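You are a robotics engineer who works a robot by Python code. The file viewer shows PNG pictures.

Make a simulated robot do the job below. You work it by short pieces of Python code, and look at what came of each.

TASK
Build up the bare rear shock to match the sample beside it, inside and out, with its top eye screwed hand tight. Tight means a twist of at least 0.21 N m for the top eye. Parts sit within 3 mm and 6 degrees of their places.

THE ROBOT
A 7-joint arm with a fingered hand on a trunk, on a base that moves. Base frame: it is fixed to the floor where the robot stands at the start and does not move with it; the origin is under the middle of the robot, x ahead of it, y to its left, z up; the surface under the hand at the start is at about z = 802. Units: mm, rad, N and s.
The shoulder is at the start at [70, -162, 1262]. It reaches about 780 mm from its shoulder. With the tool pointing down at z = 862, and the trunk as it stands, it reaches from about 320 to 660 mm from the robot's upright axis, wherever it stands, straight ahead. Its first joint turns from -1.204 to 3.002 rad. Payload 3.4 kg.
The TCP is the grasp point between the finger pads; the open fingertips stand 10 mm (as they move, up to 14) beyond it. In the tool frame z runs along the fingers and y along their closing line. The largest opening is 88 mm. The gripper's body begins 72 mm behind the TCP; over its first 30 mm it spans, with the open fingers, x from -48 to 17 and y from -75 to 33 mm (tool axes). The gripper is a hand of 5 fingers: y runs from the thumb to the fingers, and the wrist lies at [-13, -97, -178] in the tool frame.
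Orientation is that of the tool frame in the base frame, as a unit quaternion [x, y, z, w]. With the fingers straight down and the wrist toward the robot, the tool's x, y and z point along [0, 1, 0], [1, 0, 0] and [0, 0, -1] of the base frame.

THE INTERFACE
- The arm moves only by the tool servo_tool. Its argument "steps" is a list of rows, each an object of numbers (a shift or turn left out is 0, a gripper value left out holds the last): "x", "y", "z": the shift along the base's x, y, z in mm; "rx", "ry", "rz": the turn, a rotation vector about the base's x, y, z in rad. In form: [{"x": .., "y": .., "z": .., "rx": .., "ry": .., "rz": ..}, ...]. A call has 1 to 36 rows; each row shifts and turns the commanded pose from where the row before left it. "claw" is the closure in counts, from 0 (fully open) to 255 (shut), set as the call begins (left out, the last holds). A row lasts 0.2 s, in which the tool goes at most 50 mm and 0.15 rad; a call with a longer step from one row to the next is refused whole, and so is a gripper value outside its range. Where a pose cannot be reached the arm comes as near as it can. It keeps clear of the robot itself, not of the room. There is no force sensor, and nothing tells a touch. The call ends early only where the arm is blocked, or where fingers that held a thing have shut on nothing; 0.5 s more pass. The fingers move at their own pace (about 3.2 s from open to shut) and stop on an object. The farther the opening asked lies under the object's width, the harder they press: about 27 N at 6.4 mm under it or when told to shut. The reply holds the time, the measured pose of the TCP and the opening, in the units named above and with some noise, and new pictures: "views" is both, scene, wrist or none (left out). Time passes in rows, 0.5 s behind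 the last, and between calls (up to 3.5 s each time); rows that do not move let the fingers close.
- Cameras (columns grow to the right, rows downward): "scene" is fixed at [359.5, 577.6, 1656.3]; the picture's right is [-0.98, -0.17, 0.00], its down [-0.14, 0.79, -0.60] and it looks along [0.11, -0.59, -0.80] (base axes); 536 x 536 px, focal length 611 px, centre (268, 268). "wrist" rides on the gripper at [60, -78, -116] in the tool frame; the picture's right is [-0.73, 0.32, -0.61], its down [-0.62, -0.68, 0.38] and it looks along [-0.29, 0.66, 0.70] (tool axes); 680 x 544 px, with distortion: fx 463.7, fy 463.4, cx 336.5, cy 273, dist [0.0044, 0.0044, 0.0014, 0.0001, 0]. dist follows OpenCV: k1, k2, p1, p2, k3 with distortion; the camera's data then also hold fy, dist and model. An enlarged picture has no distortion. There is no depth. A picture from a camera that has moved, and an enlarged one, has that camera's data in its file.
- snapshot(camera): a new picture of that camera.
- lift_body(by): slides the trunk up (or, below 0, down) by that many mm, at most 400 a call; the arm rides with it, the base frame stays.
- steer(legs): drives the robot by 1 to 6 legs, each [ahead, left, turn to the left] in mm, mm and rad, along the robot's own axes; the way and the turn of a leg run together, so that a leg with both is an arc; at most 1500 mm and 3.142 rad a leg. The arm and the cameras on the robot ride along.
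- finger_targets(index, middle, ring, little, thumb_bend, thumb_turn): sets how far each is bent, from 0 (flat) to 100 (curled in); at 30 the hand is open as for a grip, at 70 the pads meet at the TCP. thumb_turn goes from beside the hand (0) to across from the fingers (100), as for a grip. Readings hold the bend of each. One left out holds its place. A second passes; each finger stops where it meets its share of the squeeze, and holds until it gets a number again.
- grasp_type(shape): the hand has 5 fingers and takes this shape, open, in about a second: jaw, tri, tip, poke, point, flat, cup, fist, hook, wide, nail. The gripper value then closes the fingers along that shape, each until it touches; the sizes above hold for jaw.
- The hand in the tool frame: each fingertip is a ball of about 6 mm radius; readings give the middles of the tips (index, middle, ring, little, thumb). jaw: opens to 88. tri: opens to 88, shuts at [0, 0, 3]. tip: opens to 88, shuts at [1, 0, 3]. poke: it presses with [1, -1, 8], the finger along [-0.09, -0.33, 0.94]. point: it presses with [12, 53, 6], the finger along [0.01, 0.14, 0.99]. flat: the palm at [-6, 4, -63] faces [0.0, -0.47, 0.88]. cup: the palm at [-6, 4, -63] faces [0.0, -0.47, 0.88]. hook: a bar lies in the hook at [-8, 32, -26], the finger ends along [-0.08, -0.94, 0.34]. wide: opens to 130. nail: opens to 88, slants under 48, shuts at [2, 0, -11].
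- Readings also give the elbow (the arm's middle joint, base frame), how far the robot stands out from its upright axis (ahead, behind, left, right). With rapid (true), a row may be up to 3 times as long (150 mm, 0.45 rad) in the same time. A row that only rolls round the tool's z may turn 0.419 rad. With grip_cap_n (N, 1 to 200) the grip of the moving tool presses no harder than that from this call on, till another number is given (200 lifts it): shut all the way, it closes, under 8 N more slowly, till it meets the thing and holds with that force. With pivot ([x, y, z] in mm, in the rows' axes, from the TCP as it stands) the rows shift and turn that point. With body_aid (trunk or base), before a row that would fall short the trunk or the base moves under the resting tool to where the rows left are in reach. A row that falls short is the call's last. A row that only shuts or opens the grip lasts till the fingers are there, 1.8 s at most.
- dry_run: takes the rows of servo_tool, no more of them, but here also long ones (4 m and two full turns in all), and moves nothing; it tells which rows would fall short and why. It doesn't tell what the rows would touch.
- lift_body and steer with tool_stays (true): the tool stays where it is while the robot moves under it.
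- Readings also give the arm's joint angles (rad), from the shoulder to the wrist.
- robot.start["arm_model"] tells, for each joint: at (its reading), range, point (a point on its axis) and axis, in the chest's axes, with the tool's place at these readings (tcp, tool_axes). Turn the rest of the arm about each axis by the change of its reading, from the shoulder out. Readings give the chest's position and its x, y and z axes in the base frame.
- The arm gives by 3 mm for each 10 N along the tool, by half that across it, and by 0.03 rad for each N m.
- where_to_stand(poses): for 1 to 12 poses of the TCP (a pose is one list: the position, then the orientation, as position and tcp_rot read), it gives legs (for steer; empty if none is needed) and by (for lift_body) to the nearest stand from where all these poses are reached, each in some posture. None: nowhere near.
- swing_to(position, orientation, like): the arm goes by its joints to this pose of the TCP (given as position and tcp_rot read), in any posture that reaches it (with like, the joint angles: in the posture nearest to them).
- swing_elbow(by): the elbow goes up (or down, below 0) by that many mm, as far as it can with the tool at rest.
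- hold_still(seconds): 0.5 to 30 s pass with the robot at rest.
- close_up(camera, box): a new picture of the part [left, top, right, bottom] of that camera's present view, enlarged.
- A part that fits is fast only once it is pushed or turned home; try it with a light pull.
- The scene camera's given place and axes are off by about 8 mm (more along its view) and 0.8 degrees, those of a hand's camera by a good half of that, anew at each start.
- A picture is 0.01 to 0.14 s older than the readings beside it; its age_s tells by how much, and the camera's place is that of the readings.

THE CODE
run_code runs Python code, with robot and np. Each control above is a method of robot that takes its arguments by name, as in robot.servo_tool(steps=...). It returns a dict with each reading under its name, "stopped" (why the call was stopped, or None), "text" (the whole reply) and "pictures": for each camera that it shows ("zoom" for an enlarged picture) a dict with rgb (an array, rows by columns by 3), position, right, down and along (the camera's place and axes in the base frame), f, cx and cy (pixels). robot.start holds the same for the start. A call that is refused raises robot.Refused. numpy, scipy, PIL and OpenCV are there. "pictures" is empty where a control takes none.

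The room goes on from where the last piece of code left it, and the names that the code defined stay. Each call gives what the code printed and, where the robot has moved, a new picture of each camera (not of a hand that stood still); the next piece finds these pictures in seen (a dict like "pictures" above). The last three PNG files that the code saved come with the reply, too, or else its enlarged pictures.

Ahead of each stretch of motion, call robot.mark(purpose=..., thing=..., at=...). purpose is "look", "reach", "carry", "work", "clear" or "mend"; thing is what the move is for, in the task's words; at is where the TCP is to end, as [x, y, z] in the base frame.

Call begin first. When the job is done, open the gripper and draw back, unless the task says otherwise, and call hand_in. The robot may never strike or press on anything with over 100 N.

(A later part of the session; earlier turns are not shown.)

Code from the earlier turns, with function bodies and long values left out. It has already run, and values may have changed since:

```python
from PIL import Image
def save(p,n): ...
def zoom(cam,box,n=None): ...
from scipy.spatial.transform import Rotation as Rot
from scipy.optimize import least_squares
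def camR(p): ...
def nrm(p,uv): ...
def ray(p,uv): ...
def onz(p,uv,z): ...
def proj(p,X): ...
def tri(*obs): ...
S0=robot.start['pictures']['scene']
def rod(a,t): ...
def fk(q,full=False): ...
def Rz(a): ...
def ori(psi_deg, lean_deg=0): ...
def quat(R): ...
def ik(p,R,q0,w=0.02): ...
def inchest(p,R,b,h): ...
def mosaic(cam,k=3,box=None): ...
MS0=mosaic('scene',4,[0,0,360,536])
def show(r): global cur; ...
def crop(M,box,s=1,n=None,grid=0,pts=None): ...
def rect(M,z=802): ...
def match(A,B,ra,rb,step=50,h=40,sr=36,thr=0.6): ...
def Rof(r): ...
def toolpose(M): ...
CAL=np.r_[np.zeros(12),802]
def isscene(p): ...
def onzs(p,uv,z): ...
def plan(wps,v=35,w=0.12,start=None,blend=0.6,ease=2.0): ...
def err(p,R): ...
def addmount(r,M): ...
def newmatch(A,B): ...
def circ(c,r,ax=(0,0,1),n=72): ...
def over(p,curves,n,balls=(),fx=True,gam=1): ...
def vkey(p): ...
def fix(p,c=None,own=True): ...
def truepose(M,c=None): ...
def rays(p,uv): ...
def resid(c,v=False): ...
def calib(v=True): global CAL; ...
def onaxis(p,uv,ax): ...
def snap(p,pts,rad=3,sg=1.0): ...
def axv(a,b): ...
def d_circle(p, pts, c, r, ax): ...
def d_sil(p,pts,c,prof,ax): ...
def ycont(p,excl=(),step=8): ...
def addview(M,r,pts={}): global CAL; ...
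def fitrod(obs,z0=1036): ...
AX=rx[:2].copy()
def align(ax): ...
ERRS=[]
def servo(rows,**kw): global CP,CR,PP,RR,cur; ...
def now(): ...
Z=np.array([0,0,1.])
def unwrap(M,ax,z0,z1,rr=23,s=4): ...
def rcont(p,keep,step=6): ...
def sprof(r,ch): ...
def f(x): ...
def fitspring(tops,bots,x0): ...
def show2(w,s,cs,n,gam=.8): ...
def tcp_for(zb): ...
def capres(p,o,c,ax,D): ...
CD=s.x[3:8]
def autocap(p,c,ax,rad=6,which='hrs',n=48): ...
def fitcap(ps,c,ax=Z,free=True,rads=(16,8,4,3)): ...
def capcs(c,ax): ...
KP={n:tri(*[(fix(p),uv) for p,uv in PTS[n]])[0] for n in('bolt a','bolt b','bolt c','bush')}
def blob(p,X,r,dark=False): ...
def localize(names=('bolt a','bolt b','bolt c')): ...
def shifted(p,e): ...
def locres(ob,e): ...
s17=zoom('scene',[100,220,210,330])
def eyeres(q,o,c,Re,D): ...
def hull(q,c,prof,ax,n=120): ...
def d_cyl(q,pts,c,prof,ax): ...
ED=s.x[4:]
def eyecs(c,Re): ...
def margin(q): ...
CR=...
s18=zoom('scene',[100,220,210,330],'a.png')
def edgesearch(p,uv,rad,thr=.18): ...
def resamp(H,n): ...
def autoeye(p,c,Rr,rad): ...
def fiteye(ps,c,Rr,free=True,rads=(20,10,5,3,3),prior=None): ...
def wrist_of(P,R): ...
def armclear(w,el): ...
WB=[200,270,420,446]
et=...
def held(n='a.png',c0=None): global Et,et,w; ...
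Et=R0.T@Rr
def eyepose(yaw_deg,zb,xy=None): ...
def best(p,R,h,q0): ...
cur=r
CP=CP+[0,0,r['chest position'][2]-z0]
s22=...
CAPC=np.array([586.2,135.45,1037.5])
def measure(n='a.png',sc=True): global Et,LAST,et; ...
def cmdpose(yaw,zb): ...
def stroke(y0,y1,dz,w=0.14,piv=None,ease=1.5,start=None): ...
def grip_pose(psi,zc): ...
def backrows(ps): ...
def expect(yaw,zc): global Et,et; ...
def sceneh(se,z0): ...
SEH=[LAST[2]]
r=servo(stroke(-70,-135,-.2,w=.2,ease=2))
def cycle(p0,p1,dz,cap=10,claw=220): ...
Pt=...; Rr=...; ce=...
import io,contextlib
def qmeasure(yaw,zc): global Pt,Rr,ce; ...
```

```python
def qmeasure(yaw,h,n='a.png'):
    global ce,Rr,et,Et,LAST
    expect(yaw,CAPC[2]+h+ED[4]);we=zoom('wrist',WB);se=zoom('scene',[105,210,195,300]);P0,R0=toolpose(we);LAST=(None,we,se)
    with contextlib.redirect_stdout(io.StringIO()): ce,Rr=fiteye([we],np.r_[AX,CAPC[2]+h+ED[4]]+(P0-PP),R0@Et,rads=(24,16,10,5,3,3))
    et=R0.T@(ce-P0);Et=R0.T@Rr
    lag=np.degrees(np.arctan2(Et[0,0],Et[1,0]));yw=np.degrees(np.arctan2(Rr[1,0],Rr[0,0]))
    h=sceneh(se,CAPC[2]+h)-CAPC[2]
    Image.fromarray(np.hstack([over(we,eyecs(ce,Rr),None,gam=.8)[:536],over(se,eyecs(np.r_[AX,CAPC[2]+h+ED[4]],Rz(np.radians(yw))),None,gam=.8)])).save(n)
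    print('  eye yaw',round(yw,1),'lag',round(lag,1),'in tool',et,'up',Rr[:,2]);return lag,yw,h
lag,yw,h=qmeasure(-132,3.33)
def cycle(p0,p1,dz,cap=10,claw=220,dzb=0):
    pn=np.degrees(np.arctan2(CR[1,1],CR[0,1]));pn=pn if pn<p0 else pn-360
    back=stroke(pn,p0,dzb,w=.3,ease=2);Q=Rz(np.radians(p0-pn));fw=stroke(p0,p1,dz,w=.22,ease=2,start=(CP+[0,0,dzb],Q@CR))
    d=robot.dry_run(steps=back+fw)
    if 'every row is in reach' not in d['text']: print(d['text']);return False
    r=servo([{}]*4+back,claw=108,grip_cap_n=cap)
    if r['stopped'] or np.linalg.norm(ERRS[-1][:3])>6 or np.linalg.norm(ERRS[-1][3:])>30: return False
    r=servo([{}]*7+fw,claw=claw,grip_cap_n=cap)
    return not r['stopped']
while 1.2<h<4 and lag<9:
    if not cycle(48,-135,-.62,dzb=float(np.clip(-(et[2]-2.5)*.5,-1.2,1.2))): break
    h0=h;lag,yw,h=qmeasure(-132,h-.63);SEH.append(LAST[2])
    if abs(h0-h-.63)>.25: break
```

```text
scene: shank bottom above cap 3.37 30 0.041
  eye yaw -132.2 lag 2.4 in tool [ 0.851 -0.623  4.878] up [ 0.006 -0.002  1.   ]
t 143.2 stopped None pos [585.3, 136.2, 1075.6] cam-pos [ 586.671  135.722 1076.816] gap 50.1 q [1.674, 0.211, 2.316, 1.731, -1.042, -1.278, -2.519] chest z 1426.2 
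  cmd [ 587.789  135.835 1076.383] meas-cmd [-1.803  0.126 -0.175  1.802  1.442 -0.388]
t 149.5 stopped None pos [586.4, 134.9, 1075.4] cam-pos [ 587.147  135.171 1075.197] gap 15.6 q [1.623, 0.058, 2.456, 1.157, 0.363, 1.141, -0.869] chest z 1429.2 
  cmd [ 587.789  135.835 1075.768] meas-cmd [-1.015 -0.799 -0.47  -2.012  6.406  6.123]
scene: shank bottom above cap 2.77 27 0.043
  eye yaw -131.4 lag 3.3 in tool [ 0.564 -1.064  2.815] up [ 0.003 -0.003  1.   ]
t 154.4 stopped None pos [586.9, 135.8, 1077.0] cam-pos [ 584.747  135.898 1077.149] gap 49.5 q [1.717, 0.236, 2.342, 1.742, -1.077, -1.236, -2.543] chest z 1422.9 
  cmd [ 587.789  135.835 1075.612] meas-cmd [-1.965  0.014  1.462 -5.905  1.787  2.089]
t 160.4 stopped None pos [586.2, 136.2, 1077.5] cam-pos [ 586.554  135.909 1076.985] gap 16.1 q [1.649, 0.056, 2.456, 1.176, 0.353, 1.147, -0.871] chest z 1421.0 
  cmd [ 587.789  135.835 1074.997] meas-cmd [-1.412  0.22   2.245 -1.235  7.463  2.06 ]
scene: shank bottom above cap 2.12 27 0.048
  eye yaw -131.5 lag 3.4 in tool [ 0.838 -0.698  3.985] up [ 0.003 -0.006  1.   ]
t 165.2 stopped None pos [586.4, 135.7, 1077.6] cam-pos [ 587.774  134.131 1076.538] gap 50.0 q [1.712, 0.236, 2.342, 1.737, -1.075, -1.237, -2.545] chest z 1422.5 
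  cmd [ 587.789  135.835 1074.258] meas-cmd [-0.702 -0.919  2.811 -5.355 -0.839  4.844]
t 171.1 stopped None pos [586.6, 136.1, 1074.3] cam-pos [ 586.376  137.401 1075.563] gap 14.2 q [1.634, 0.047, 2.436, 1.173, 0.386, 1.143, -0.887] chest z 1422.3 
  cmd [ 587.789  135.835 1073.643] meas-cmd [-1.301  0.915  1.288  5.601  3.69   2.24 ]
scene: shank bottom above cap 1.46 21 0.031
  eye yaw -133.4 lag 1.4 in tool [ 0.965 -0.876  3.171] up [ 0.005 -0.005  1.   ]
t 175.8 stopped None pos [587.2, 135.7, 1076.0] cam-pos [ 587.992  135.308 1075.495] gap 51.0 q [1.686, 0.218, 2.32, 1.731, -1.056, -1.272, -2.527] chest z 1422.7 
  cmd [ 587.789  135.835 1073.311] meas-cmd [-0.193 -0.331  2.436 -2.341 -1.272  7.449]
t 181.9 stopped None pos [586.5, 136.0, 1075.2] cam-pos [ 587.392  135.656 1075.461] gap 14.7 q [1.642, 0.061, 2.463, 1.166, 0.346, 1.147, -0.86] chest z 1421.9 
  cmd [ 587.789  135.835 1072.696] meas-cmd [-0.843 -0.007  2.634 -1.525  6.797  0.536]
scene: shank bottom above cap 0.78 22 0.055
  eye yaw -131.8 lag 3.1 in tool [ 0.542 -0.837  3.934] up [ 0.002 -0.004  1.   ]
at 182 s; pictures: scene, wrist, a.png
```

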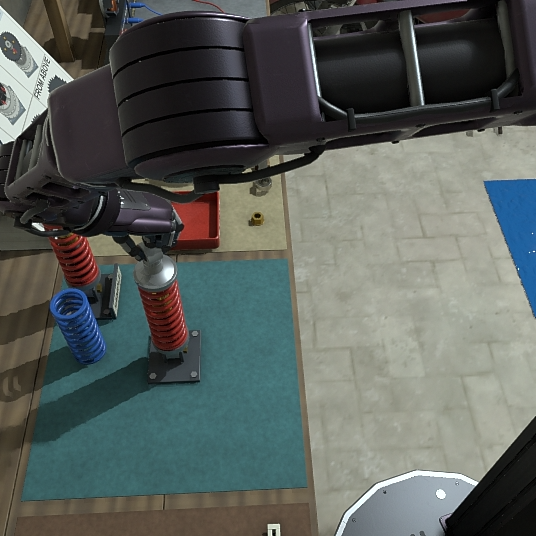

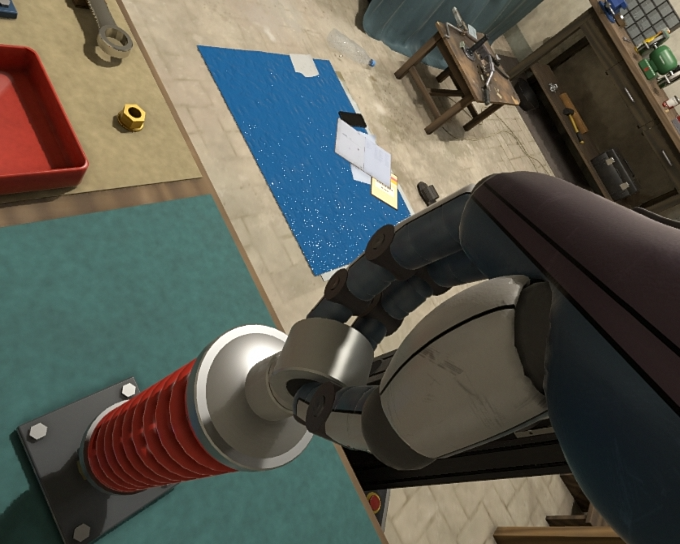

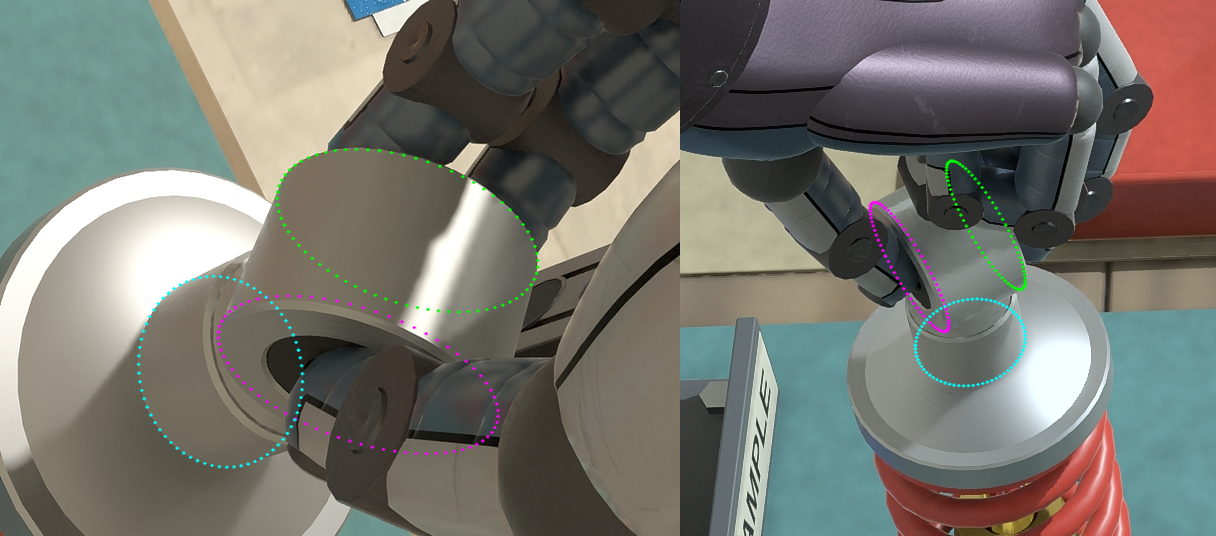

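```python
if cycle(48,-135,-.62,dzb=-.8):
    lag,yw,h=qmeasure(-131,h-.6);SEH.append(LAST[2]);print(cur['fingertips'])
```

```text
t 186.8 stopped None pos [587.0, 134.4, 1075.8] cam-pos [ 586.502  134.983 1075.899] gap 50.5 q [1.712, 0.243, 2.351, 1.731, -1.075, -1.232, -2.546] chest z 1422.8 
  cmd [ 587.789  135.835 1071.893] meas-cmd [-1.038 -1.143  3.956 -0.053 -0.02   3.383]
t 192.9 stopped None pos [586.1, 134.2, 1073.9] cam-pos [ 585.052  135.212 1073.987] gap 12.7 q [1.63, 0.04, 2.424, 1.18, 0.398, 1.141, -0.897] chest z 1421.3 
  cmd [ 587.789  135.835 1071.278] meas-cmd [-2.213 -1.129  2.665 -0.109  1.822  7.869]
scene: shank bottom above cap 0.23 27 0.051
  eye yaw -119.1 lag 15.3 in tool [ 0.834 -1.833  3.386] up [ 0.007 -0.006  1.   ]
[[7.4, 11.4, 2.6], [-6.8, 15.6, 3.8], [-20.9, -3.3, -54.2], [-31.1, -5.8, -58.8], [-1.1, -15.2, 3.1]]
at 193 s; pictures: scene, wrist, a.png
```

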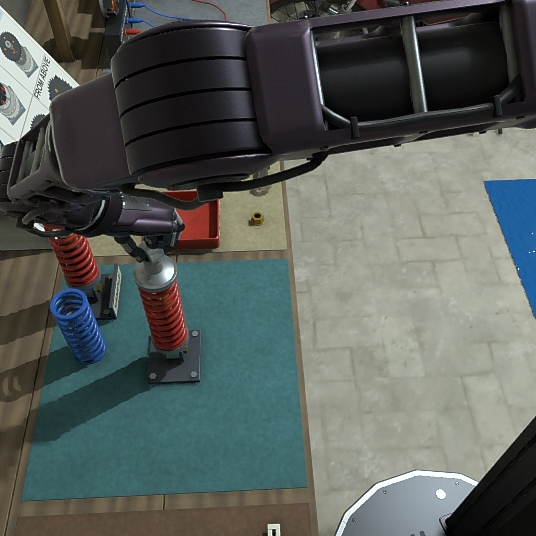

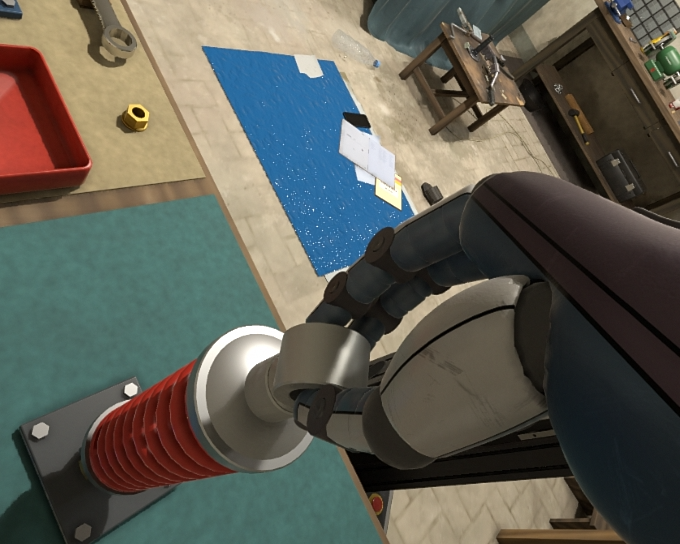

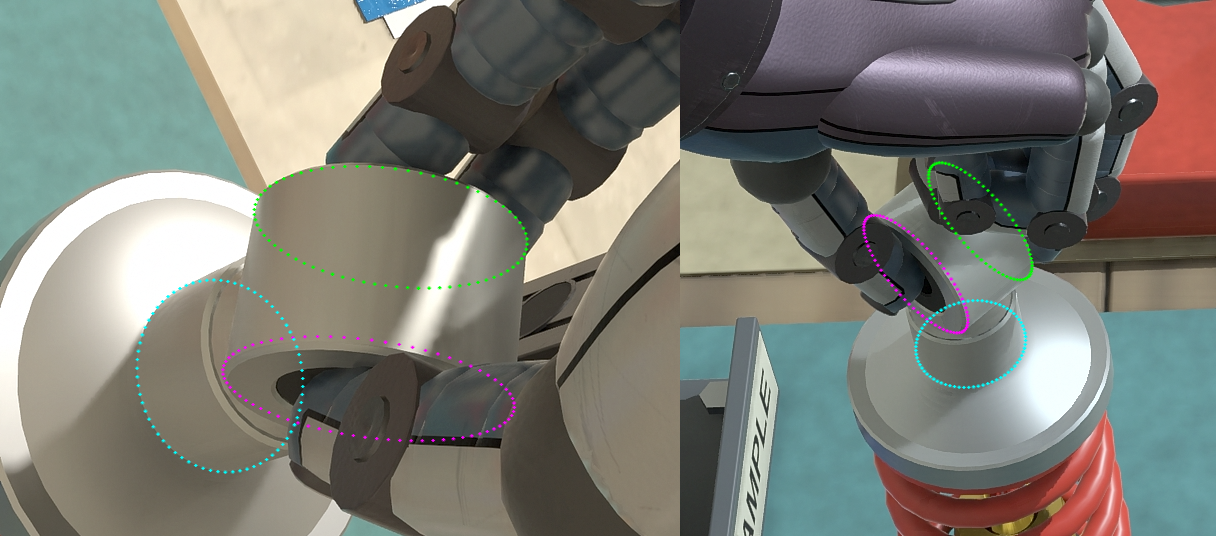

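```python
fw=stroke(-135,-152,0,w=.06,ease=1)
d=robot.dry_run(steps=fw);print(d['text'][:200])
if 'every row is in reach' in d['text']:
    r=servo([{}]*4+fw,claw=255,grip_cap_n=200);print(r['fingertips'],r['bend'])
    lag,yw,h=qmeasure(-128,h);SEH.append(LAST[2])
```

```text
every row is in reach
fingertips at the last pose, as now bent (base frame): [[580.0, 124.0, 1072.0], [570.0, 135.0, 1071.0], [580.0, 156.0, 1129.0], [577.0, 165.0, 1133.0], [599.0, 143.0, 1072.0]]
t 195.4 stopped None pos [585.8, 136.3, 1071.3] cam-pos [ 585.451  138.129 1072.677] gap 11.1 q [1.587, 0.124, 2.423, 1.03, 0.489, 1.335, -0.702] chest z 1421.4 
  cmd [ 587.789  135.835 1071.278] meas-cmd [-2.163  1.379  0.71  -0.651  8.968 17.538]
[[5.4, 8.1, 2.6], [-7.2, 14.3, 2.7], [-21.0, -2.6, -55.3], [-30.6, -3.7, -59.4], [-0.3, -11.8, 2.3]] [69.0, 63.0, 100.0, 100.0, 64.0, 100.0]
scene: shank bottom above cap 0.2 27 0.048
  eye yaw -139.6 lag 11.3 in tool [ 2.25  -1.093  1.24 ] up [ 0.003 -0.008  1.   ]
at 195 s; pictures: scene, wrist, a.png
```

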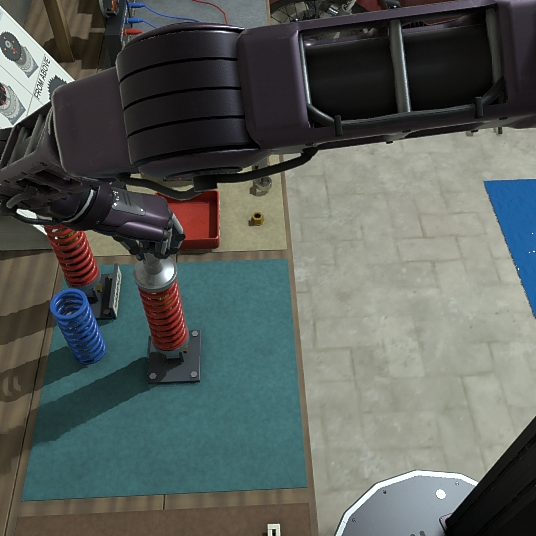

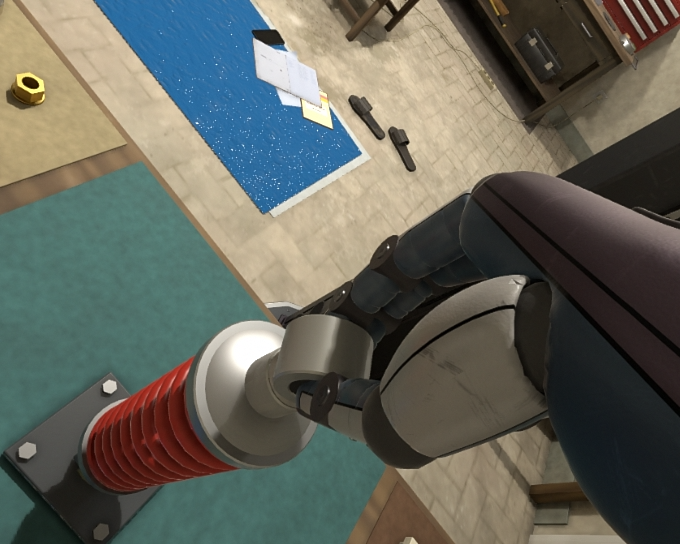

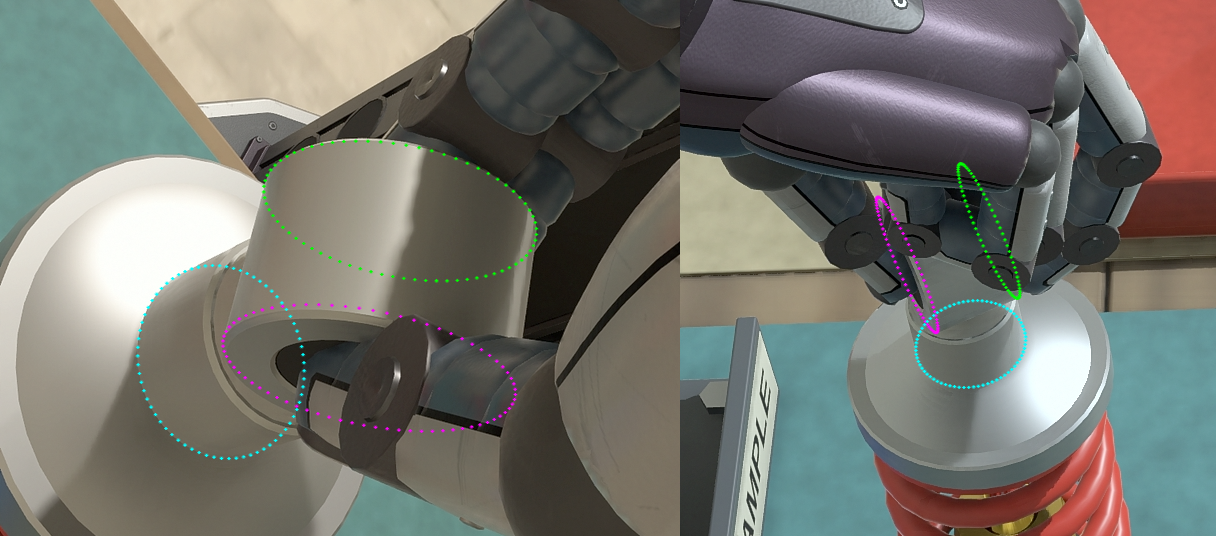

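```python
back=stroke(-152,41,0,w=.3,ease=2);fw=stroke(41,8,0,w=.07,ease=1,start=(CP,Rz(np.radians(193))@CR))
d=robot.dry_run(steps=back+fw);print(d['text'][:100])
if 'every row is in reach' in d['text']:
    r=servo([{}]*5+back,claw=108);lag,yw,h=qmeasure(41,h,'b.png')
    if abs(yw-41)<8:
        r=servo([{}]*9+fw,claw=255,grip_cap_n=200);print(r['fingertips'],r['bend'])
        lag,yw,h=qmeasure(28,h);SEH.append(LAST[2])
```

```text
every row is in reach
fingertips at the last pose, as now bent (base frame): [[594.0, 142.0, 1073.0]
t 200.4 stopped None pos [587.5, 135.4, 1075.7] cam-pos [ 586.575  134.673 1074.968] gap 50.7 q [1.719, 0.216, 2.353, 1.785, -0.988, -1.21, -2.498] chest z 1421.9 
  cmd [ 587.789  135.835 1071.278] meas-cmd [-0.751 -0.798  4.056  1.751 -0.719  3.703]
scene: shank bottom above cap 0.33 26 0.026
  eye yaw 41.4 lag 0.2 in tool [0.343 0.536 3.885] up [-0.003 -0.015  1.   ]
t 206.5 stopped None pos [586.2, 128.9, 1073.0] cam-pos [ 585.688  128.071 1073.092] gap 10.5 q [1.77, 0.12, 2.457, 1.958, -0.552, -0.948, -2.323] chest z 1422.4 
  cmd [ 587.789  135.835 1071.278] meas-cmd [ -1.845  -7.35    1.768 -10.198  -7.056  -0.93 ]
[[7.5, 12.8, 2.5], [-9.7, 11.4, 1.8], [-20.3, -4.4, -55.4], [-30.6, -5.4, -58.9], [0.3, -7.5, 0.6]] [63.0, 67.0, 100.0, 100.0, 66.0, 100.0]
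scene: shank bottom above cap 0.18 29 0.041
  eye yaw 33.2 lag 25.2 in tool [7.697 1.933 2.131] up [0.003 0.006 1.   ]
at 207 s; pictures: scene, wrist, b.png, a.png
```

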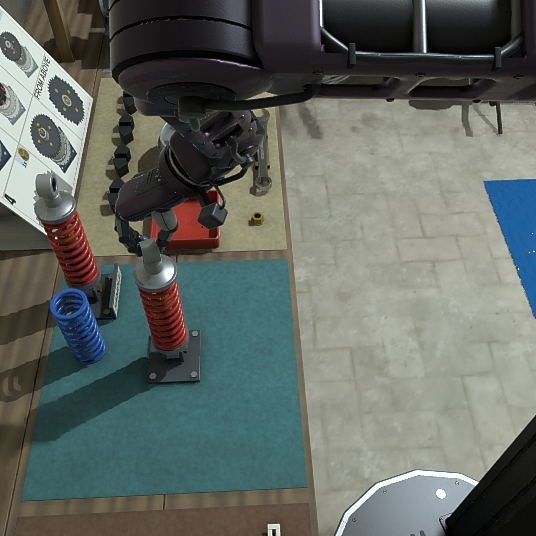

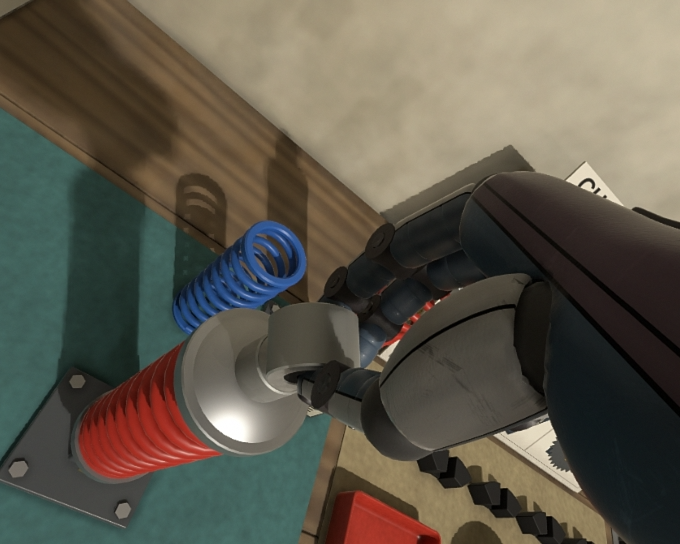

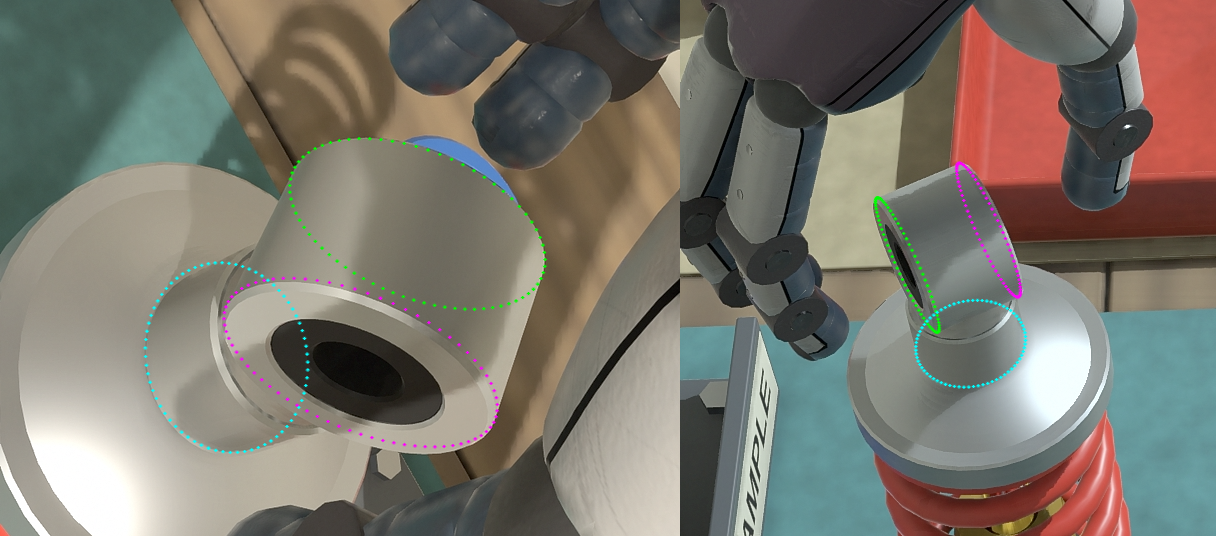

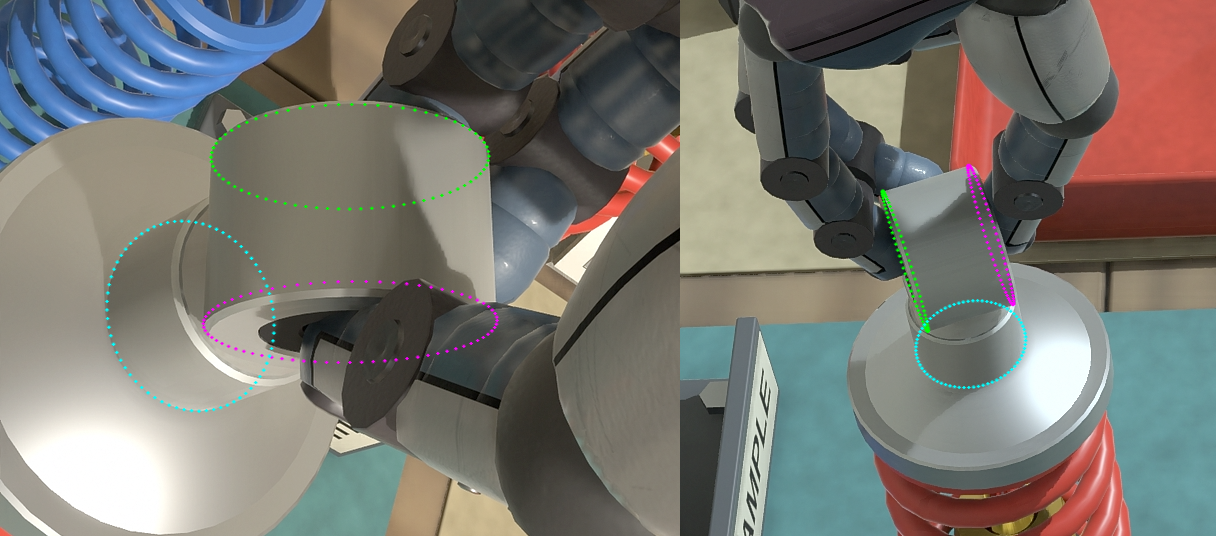

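```python
robot.mark(purpose='work',thing='top eye',at=[585,139.5,1073])
Rg=ori(25);PIV=CP[:2].copy();pg=CP+Rg@[4.3,0,0]+[0,0,-.7]
r=servo([{}]*4+plan([(pg,Rg)],v=5,w=.13,ease=0),claw=135);lag,yw,h=qmeasure(33,h,'b.png')
if abs(yw-33)<6 and -6<et[0]<-2.5:
    r=servo([{}]*7+stroke(25,4,0,w=.06,ease=1,piv=PIV),claw=255,grip_cap_n=200);print(r['fingertips'],r['bend'])
    lag,yw,h=qmeasure(26,h);SEH.append(LAST[2])
```

```text
t 209.2 stopped None pos [583.8, 137.6, 1072.7] cam-pos [ 584.764  138.544 1073.573] gap 41.8 q [1.745, 0.166, 2.41, 1.89, -0.777, -1.087, -2.416] chest z 1422.9 
  cmd [ 585.971  139.732 1070.579] meas-cmd [-1.689 -1.66   2.557 -0.902  1.637  2.64 ]
scene: shank bottom above cap 0.38 30 0.051
  eye yaw 34.3 lag 9.0 in tool [-3.15   0.66   2.813] up [-0.005  0.006  1.   ]
t 213.9 stopped None pos [585.9, 142.9, 1073.9] cam-pos [ 585.862  143.601 1073.609] gap 8.7 q [1.784, 0.115, 2.492, 1.962, -0.51, -0.911, -2.313] chest z 1423.6 
  cmd [ 587.488  140.124 1070.579] meas-cmd [-1.607  3.127  3.175  5.23  -5.473 23.345]
[[6.6, 8.8, 2.9], [-5.5, 12.9, 4.1], [-20.8, -3.8, -55.0], [-31.9, -4.9, -58.6], [-5.7, -13.4, 1.6]] [68.0, 62.0, 100.0, 100.0, 63.0, 100.0]
scene: shank bottom above cap 0.16 23 0.05
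  eye yaw 31.2 lag 25.8 in tool [-7.479  0.756  3.401] up [ 0.004 -0.005  1.   ]
at 214 s; pictures: scene, wrist, b.png, a.png
```

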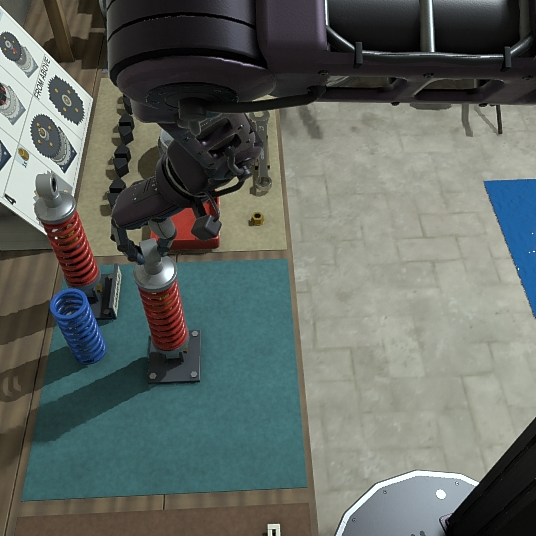

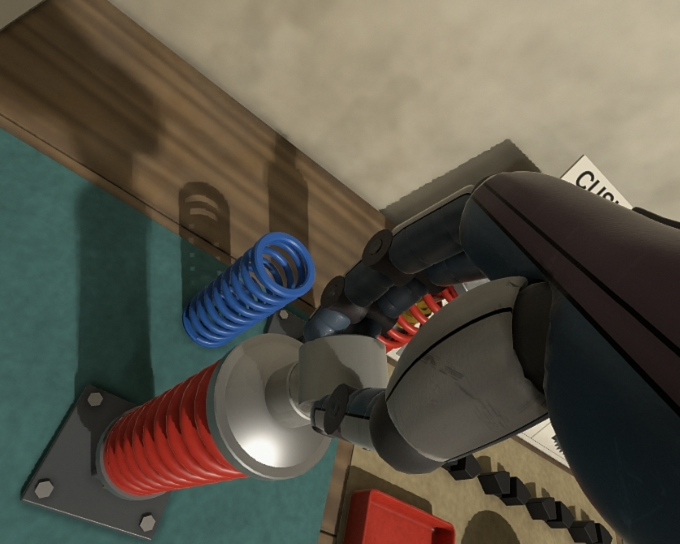

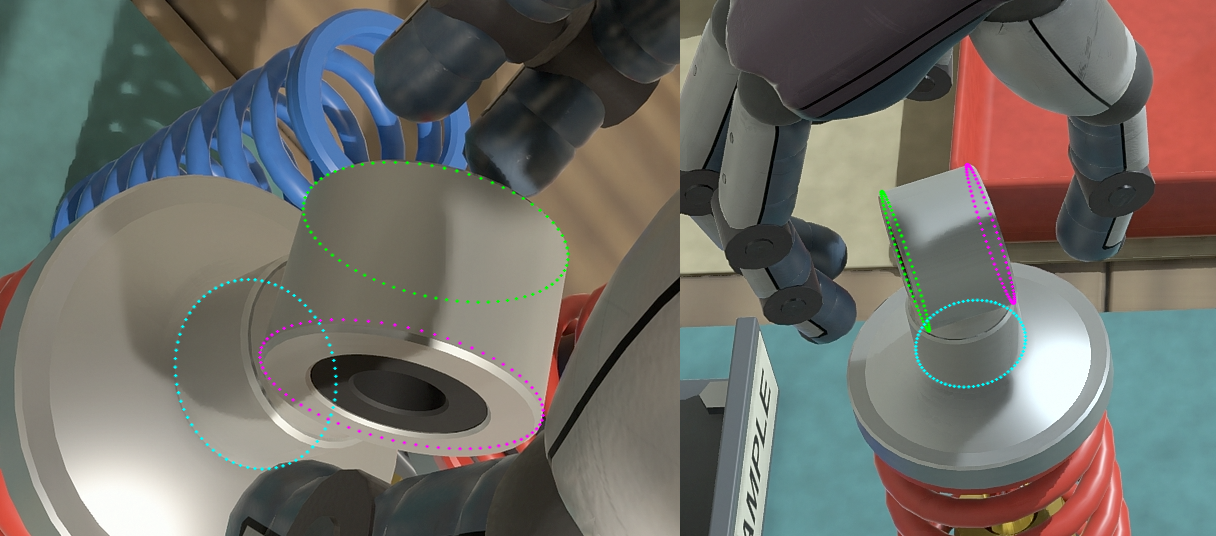

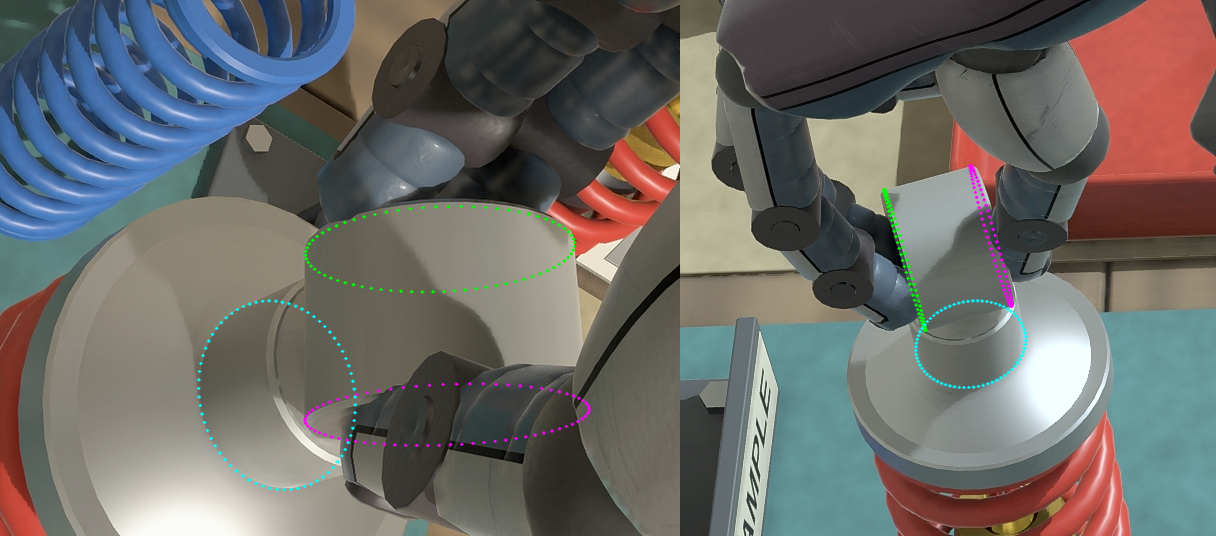

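```python
def capz(p,xy=None):
    c=CAPC.copy()
    for rad in (4,3,2):
        o=autocap(p,c,Z,rad,'rs',n=160);q=fix(p);u0=proj(q,c)[0];o={k:v[v[:,1]>u0[1]+10] for k,v in o.items()}
        side=np.array([.888,.459,0])
        s=least_squares(lambda x:capres(p,o,CAPC+side*x[0]+Z*x[1],Z,CD),[0.01,0.01],loss='cauchy',f_scale=.1);c=CAPC+side*s.x[0]+Z*s.x[1]
    return s.x
print('s17',capz(s17),'s18',capz(s18),'s22',capz(s22))
for i,p in enumerate(SEH): print(i,capz(p))
print(np.array(ERRS[-24:]))
sA=zoom('scene',[125,300,215,390],'a.png');sB=zoom('scene',[35,230,125,320],'b.png')
```

```text
s17 [-0.026  0.247] s18 [-0.143  0.303] s22 [-0.148  0.244]
0 [-0.153  0.236]
1 [-0.15   0.236]
2 [-0.153  0.231]
3 [-0.158  0.231]
4 [-0.157  0.235]
5 [-0.152  0.233]
6 [-0.153  0.233]
7 [-0.153  0.234]
8 [-0.128  0.066]
9 [-0.134  0.022]
10 [-0.122  0.021]
11 [-0.142  0.022]
[[ -1.232  -0.031  -1.74   -0.678  -3.144  -1.628]
 [ -0.572  -0.629  -2.36    0.42   -0.51   -4.471]
 [ -0.798  -0.878  -2.827  -5.316   7.428  -0.594]
 [ -1.91   -0.744   0.135  -3.357  -1.841   0.066]
 [ -0.871  -0.442  -1.376   1.264   6.6    -1.237]
 [ -1.037   0.122  -1.034  -0.777   1.572  -0.89 ]
 [ -1.26    0.29   -1.735  -2.589   5.994  -1.041]
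 [ -1.404  -1.371   1.414  -2.28    0.031  -2.376]
 [ -1.071   1.829   0.091  -3.811   5.063   6.729]
 [ -1.803   0.126  -0.175   1.802   1.442  -0.388]
 [ -1.015  -0.799  -0.47   -2.012   6.406   6.123]
 [ -1.965   0.014   1.462  -5.905   1.787   2.089]
 [ -1.412   0.22    2.245  -1.235   7.463   2.06 ]
 [ -0.702  -0.919   2.811  -5.355  -0.839   4.844]
 [ -1.301   0.915   1.288   5.601   3.69    2.24 ]
 [ -0.193  -0.331   2.436  -2.341  -1.272   7.449]
 [ -0.843  -0.007   2.634  -1.525   6.797   0.536]
 [ -1.038  -1.143   3.956  -0.053  -0.02    3.383]
 [ -2.213  -1.129   2.665  -0.109   1.822   7.869]
 [ -2.163   1.379   0.71   -0.651   8.968  17.538]
 [ -0.751  -0.798   4.056   1.751  -0.719   3.703]
 [ -1.845  -7.35    1.768 -10.198  -7.056  -0.93 ]
 [ -1.689  -1.66    2.557  -0.902   1.637   2.64 ]
 [ -1.607   3.127   3.175   5.23   -5.473  23.345]]
at 214 s; pictures: a.png, b.png
```

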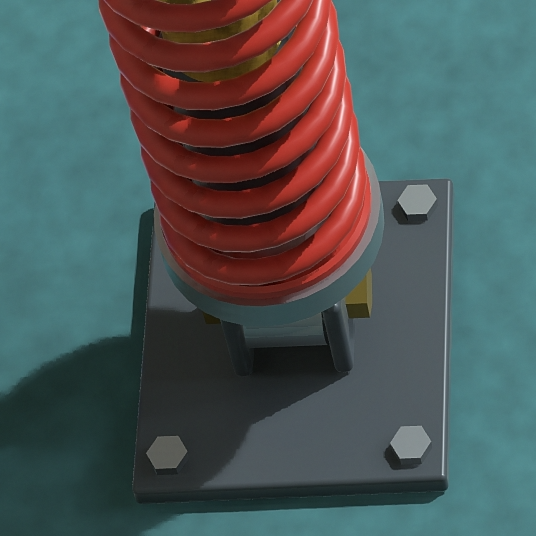

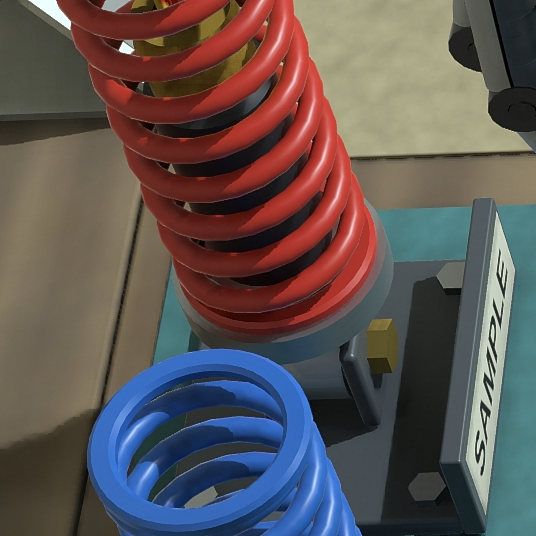

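```python
MB=mosaic('wrist',3);RB=cur;WBs=robot.snapshot(camera='wrist')['pictures']['wrist']
robot.mark(purpose='clear',thing='top eye',at=CP.round(1).tolist())
r=servo([{}],claw=108);print(r['fingertips'])
MF=mosaic('wrist',3);RF=cur
lag,yw,h=qmeasure(32,h);SEH.append(LAST[2]);print(capz(LAST[2]))
Image.fromarray(np.hstack([SEH[i]['rgb'][260:536,160:440] for i in (6,7,8,9,12)])).save('b.png')
def visionpose(M):
    m=newmatch(MS0,M);X=onzs(fix(MS0),[o[0] for o in m],CAL[12]) if m else np.zeros((0,3));uv=[o[1] for o in m]
    for n in('bolt a','bolt b','bolt c'):
        u,a=blob(M,KP[n],5.5)
        if 1.5<a<3.6: X=np.vstack([X,KP[n]]);uv.append(u)
    u=proj(fix(M),CAPC)[0];wc=crop(M,[u[0]-330,u[1]-270,u[0]+330,u[1]+270]);cc,_=fitcap([wc],CAPC,free=False,rads=(14,8,4,3));o=autocap(wc,cc,Z,2,'rs')
    def f(e):
        q=shifted(M,e);q2=shifted(wc,e);return np.r_[np.cross(X-q['position'],rays(q,uv)).ravel()/.1,d_circle(q2,o['r'],CAPC-Z*CD[1],CD[2],Z)/.1,d_sil(q2,o['s'],CAPC,[(-CD[1],CD[3]-.7),(-CD[1]-.7,CD[3]),(-CD[4],CD[3])],Z)/.1,e/([2]*3+[.004]*3)]
    s=least_squares(f,np.r_[CAPC-cc,0,0,0],x_scale=[1]*3+[.002]*3,loss='soft_l1');P,R=toolpose(M);print(len(X),s.x[:3],s.x[3:]*1000,np.median(abs(s.fun)),np.sqrt(np.diag(np.linalg.inv(s.jac.T@s.jac)))*[1,1,1,1e3,1e3,1e3])
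    return P+s.x[:3],Rot.from_rotvec(s.x[3:]).as_matrix()@R
Pb,Rb_=visionpose(MB);Pf,Rf=visionpose(MF)
print('deflection base',Pb-Pf,Rot.from_matrix(Rb_@Rf.T).as_rotvec()*1000,'tool',Rf.T@(Pb-Pf),Rot.from_matrix(Rf.T@Rb_).as_rotvec()*1000)
print(np.array(RB['joint angles'])-RF['joint angles'],RB['chest position'],RF['chest position'])
```

```text
t 215.4 stopped None pos [586.5, 138.5, 1073.7] cam-pos [ 585.122  139.446 1073.844] gap 50.4 q [1.787, 0.112, 2.491, 1.963, -0.504, -0.897, -2.306] chest z 1424.1 
  cmd [ 587.488  140.124 1070.579] meas-cmd [-1.677 -1.151  3.193  0.667 -2.1    8.136]
[[7.0, 30.8, 2.4], [-7.9, 31.2, 3.4], [-21.0, -5.9, -47.2], [-30.1, -7.2, -52.4], [0.6, -31.7, 1.6]]
scene: shank bottom above cap 0.33 24 0.001
  eye yaw 28.9 lag 24.4 in tool [-3.069  0.049  3.039] up [ 0.002 -0.     1.   ]
[-0.144  0.146]
cap [ 586.58   136.339 1037.698   -0.       0.   ] med res 0.03146622256448108
6 [-0.379 -0.878 -0.196] [-0.161 -0.362 -3.125] 0.2984221750513288 [0.038 0.032 0.076 0.188 0.212 0.238]
cap [ 585.005  136.241 1037.733   -0.      -0.   ] med res 0.02585178961792199
6 [ 1.148 -0.718 -0.189] [-1.513 -0.618 -0.664] 0.31937502459328404 [0.051 0.039 0.096 0.298 0.301 0.504]
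deflection base [-0.787  3.995 -0.242] [ 4.717 -3.852 13.832] tool [ 4.044 -0.476  0.24 ] [ -4.211   4.432 -13.822]
[-0.003  0.003  0.001 -0.001 -0.006 -0.014 -0.007] [30.1, 277.5, 1423.6] [32.4, 274.9, 1424.1]
at 215 s; pictures: scene, wrist, a.png, b.png
```

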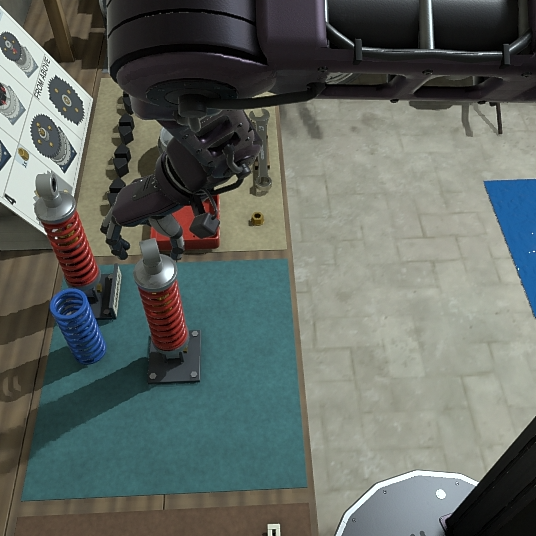

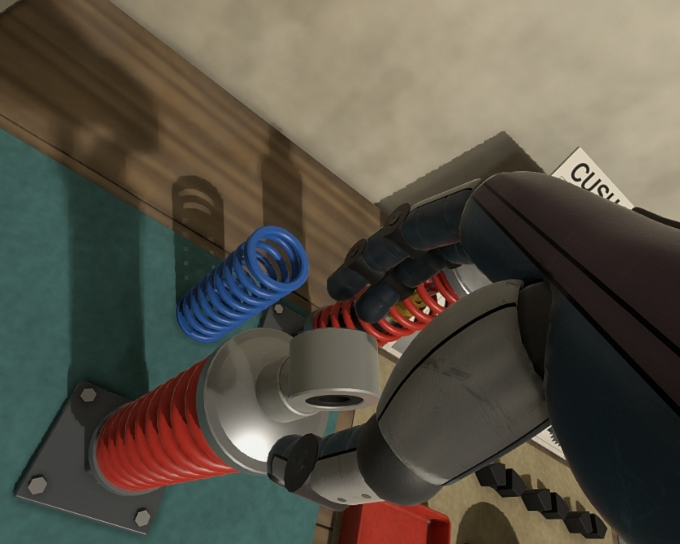

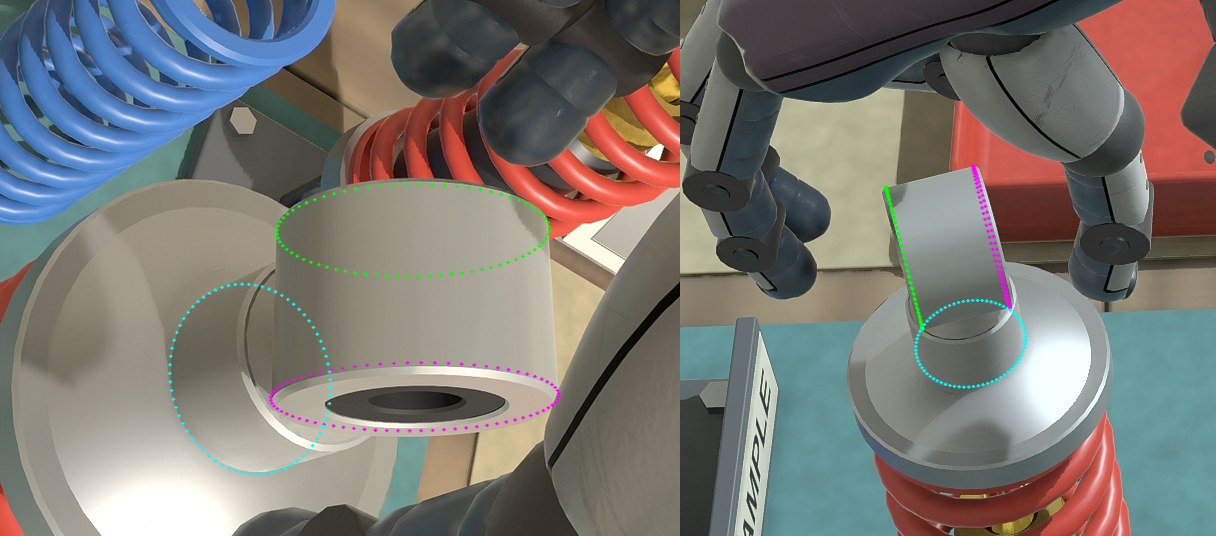

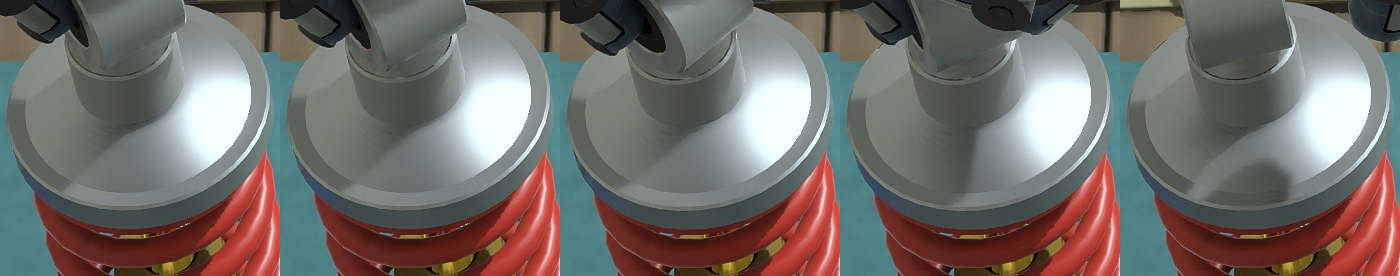

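```python
tgt=np.array([515,120,1165.])
robot.mark(purpose='clear',thing='rear shock',at=tgt.tolist())
rows=plan([(CP+[0,-2,55],CR),(tgt,CR)],v=22,blend=.5,ease=2)
d=robot.dry_run(steps=rows);print(d['text'][:200])
if 'every row is in reach' in d['text']:
    r=servo(rows,claw=0)
sF=zoom('scene',[15,160,245,390],'a.png');sE=zoom('scene',[105,215,195,305])
sceneh(sE,1037.8);print(capz(sE))
c,Rr=fiteye([sE],np.r_[AX,1070.7],Rz(np.radians(30)),rads=(8,6),prior=AX);over(sE,eyecs(c,Rr)+capcs(CAPC,Z),'b.png')
S9=robot.snapshot(camera='scene')['pictures']['scene'];Image.fromarray(np.hstack([S0['rgb'][:,:330],S9['rgb'][:,:330],np.clip(abs(S0['rgb'].astype(int)-S9['rgb'])*3,0,255).astype(np.uint8)[:,:330]])).save('c.png')
```

```text
every row is in reach
fingertips at the last pose, as now bent (base frame): [[544.0, 129.0, 1166.0], [546.0, 114.0, 1166.0], [509.0, 98.0, 1216.0], [509.0, 89.0, 1221.0], [482.0, 117.0, 1166.0]]
t 217.6 stopped None pos [514.1, 117.2, 1167.8] cam-pos [ 515.667  117.496 1169.862] gap 81.9 q [2.04, 0.086, 2.328, 2.372, -0.648, -1.084, -2.407] chest z 1431.8 
  cmd [ 514.999  119.999 1164.998] meas-cmd [-0.115 -2.651  3.833 -1.28  -3.917  8.99 ]
scene: shank bottom above cap 0.33 31 0.047
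[-0.137  0.147]
eye [ 586.665  135.574 1070.675] up [-0.005 -0.001  1.   ] yaw 30.03 med res 0.057
at 218 s; pictures: scene, wrist, a.png, b.png, c.png
```

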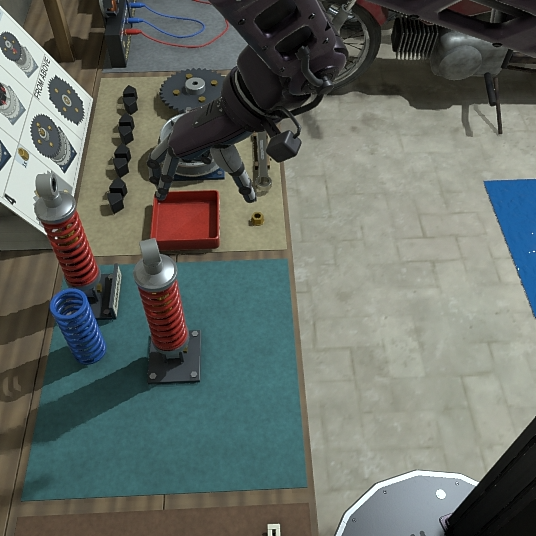

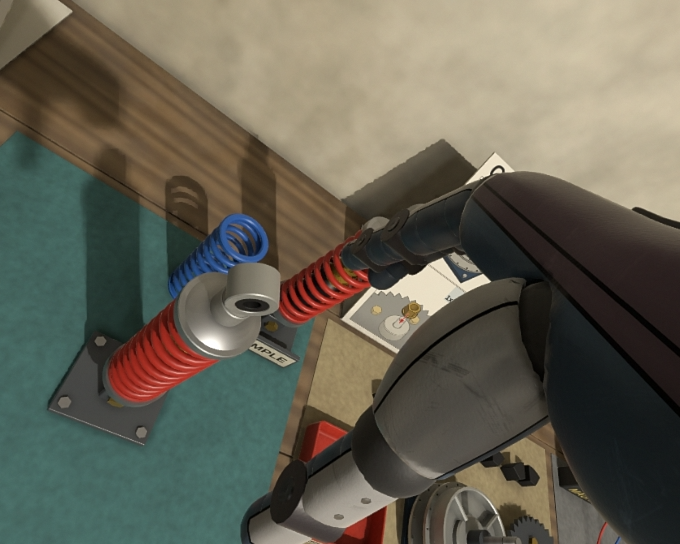

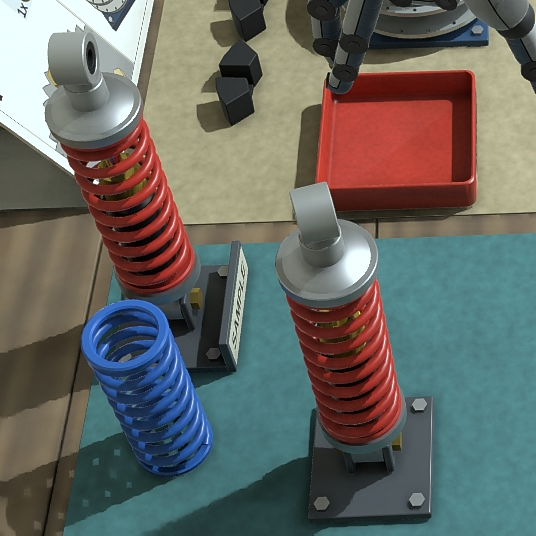

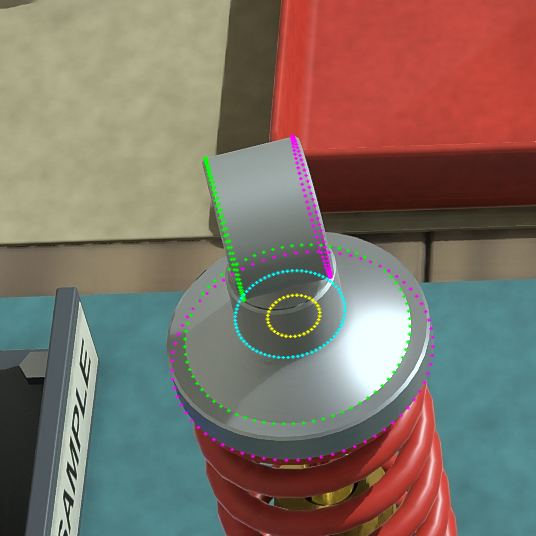

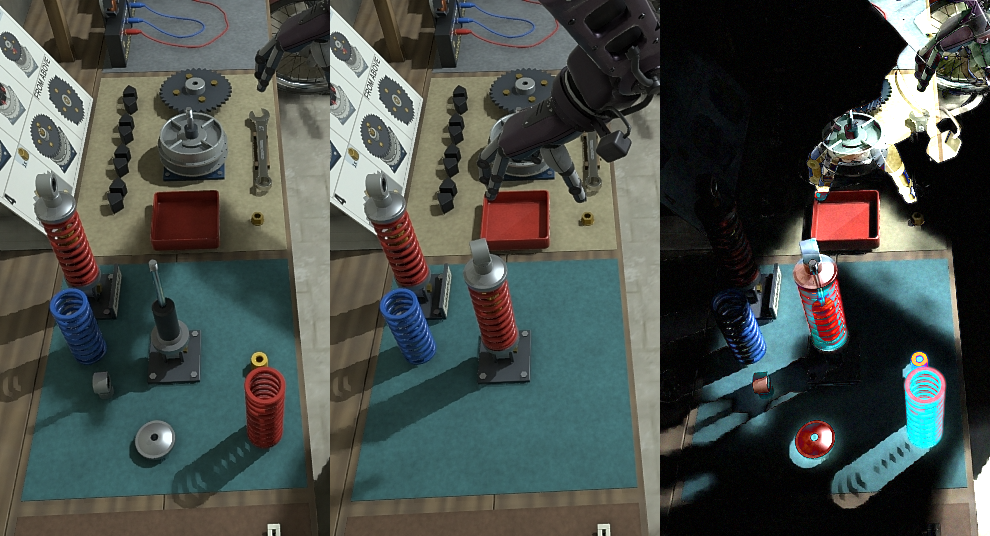

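Request:
hand_in()

```text
Handed in.
```

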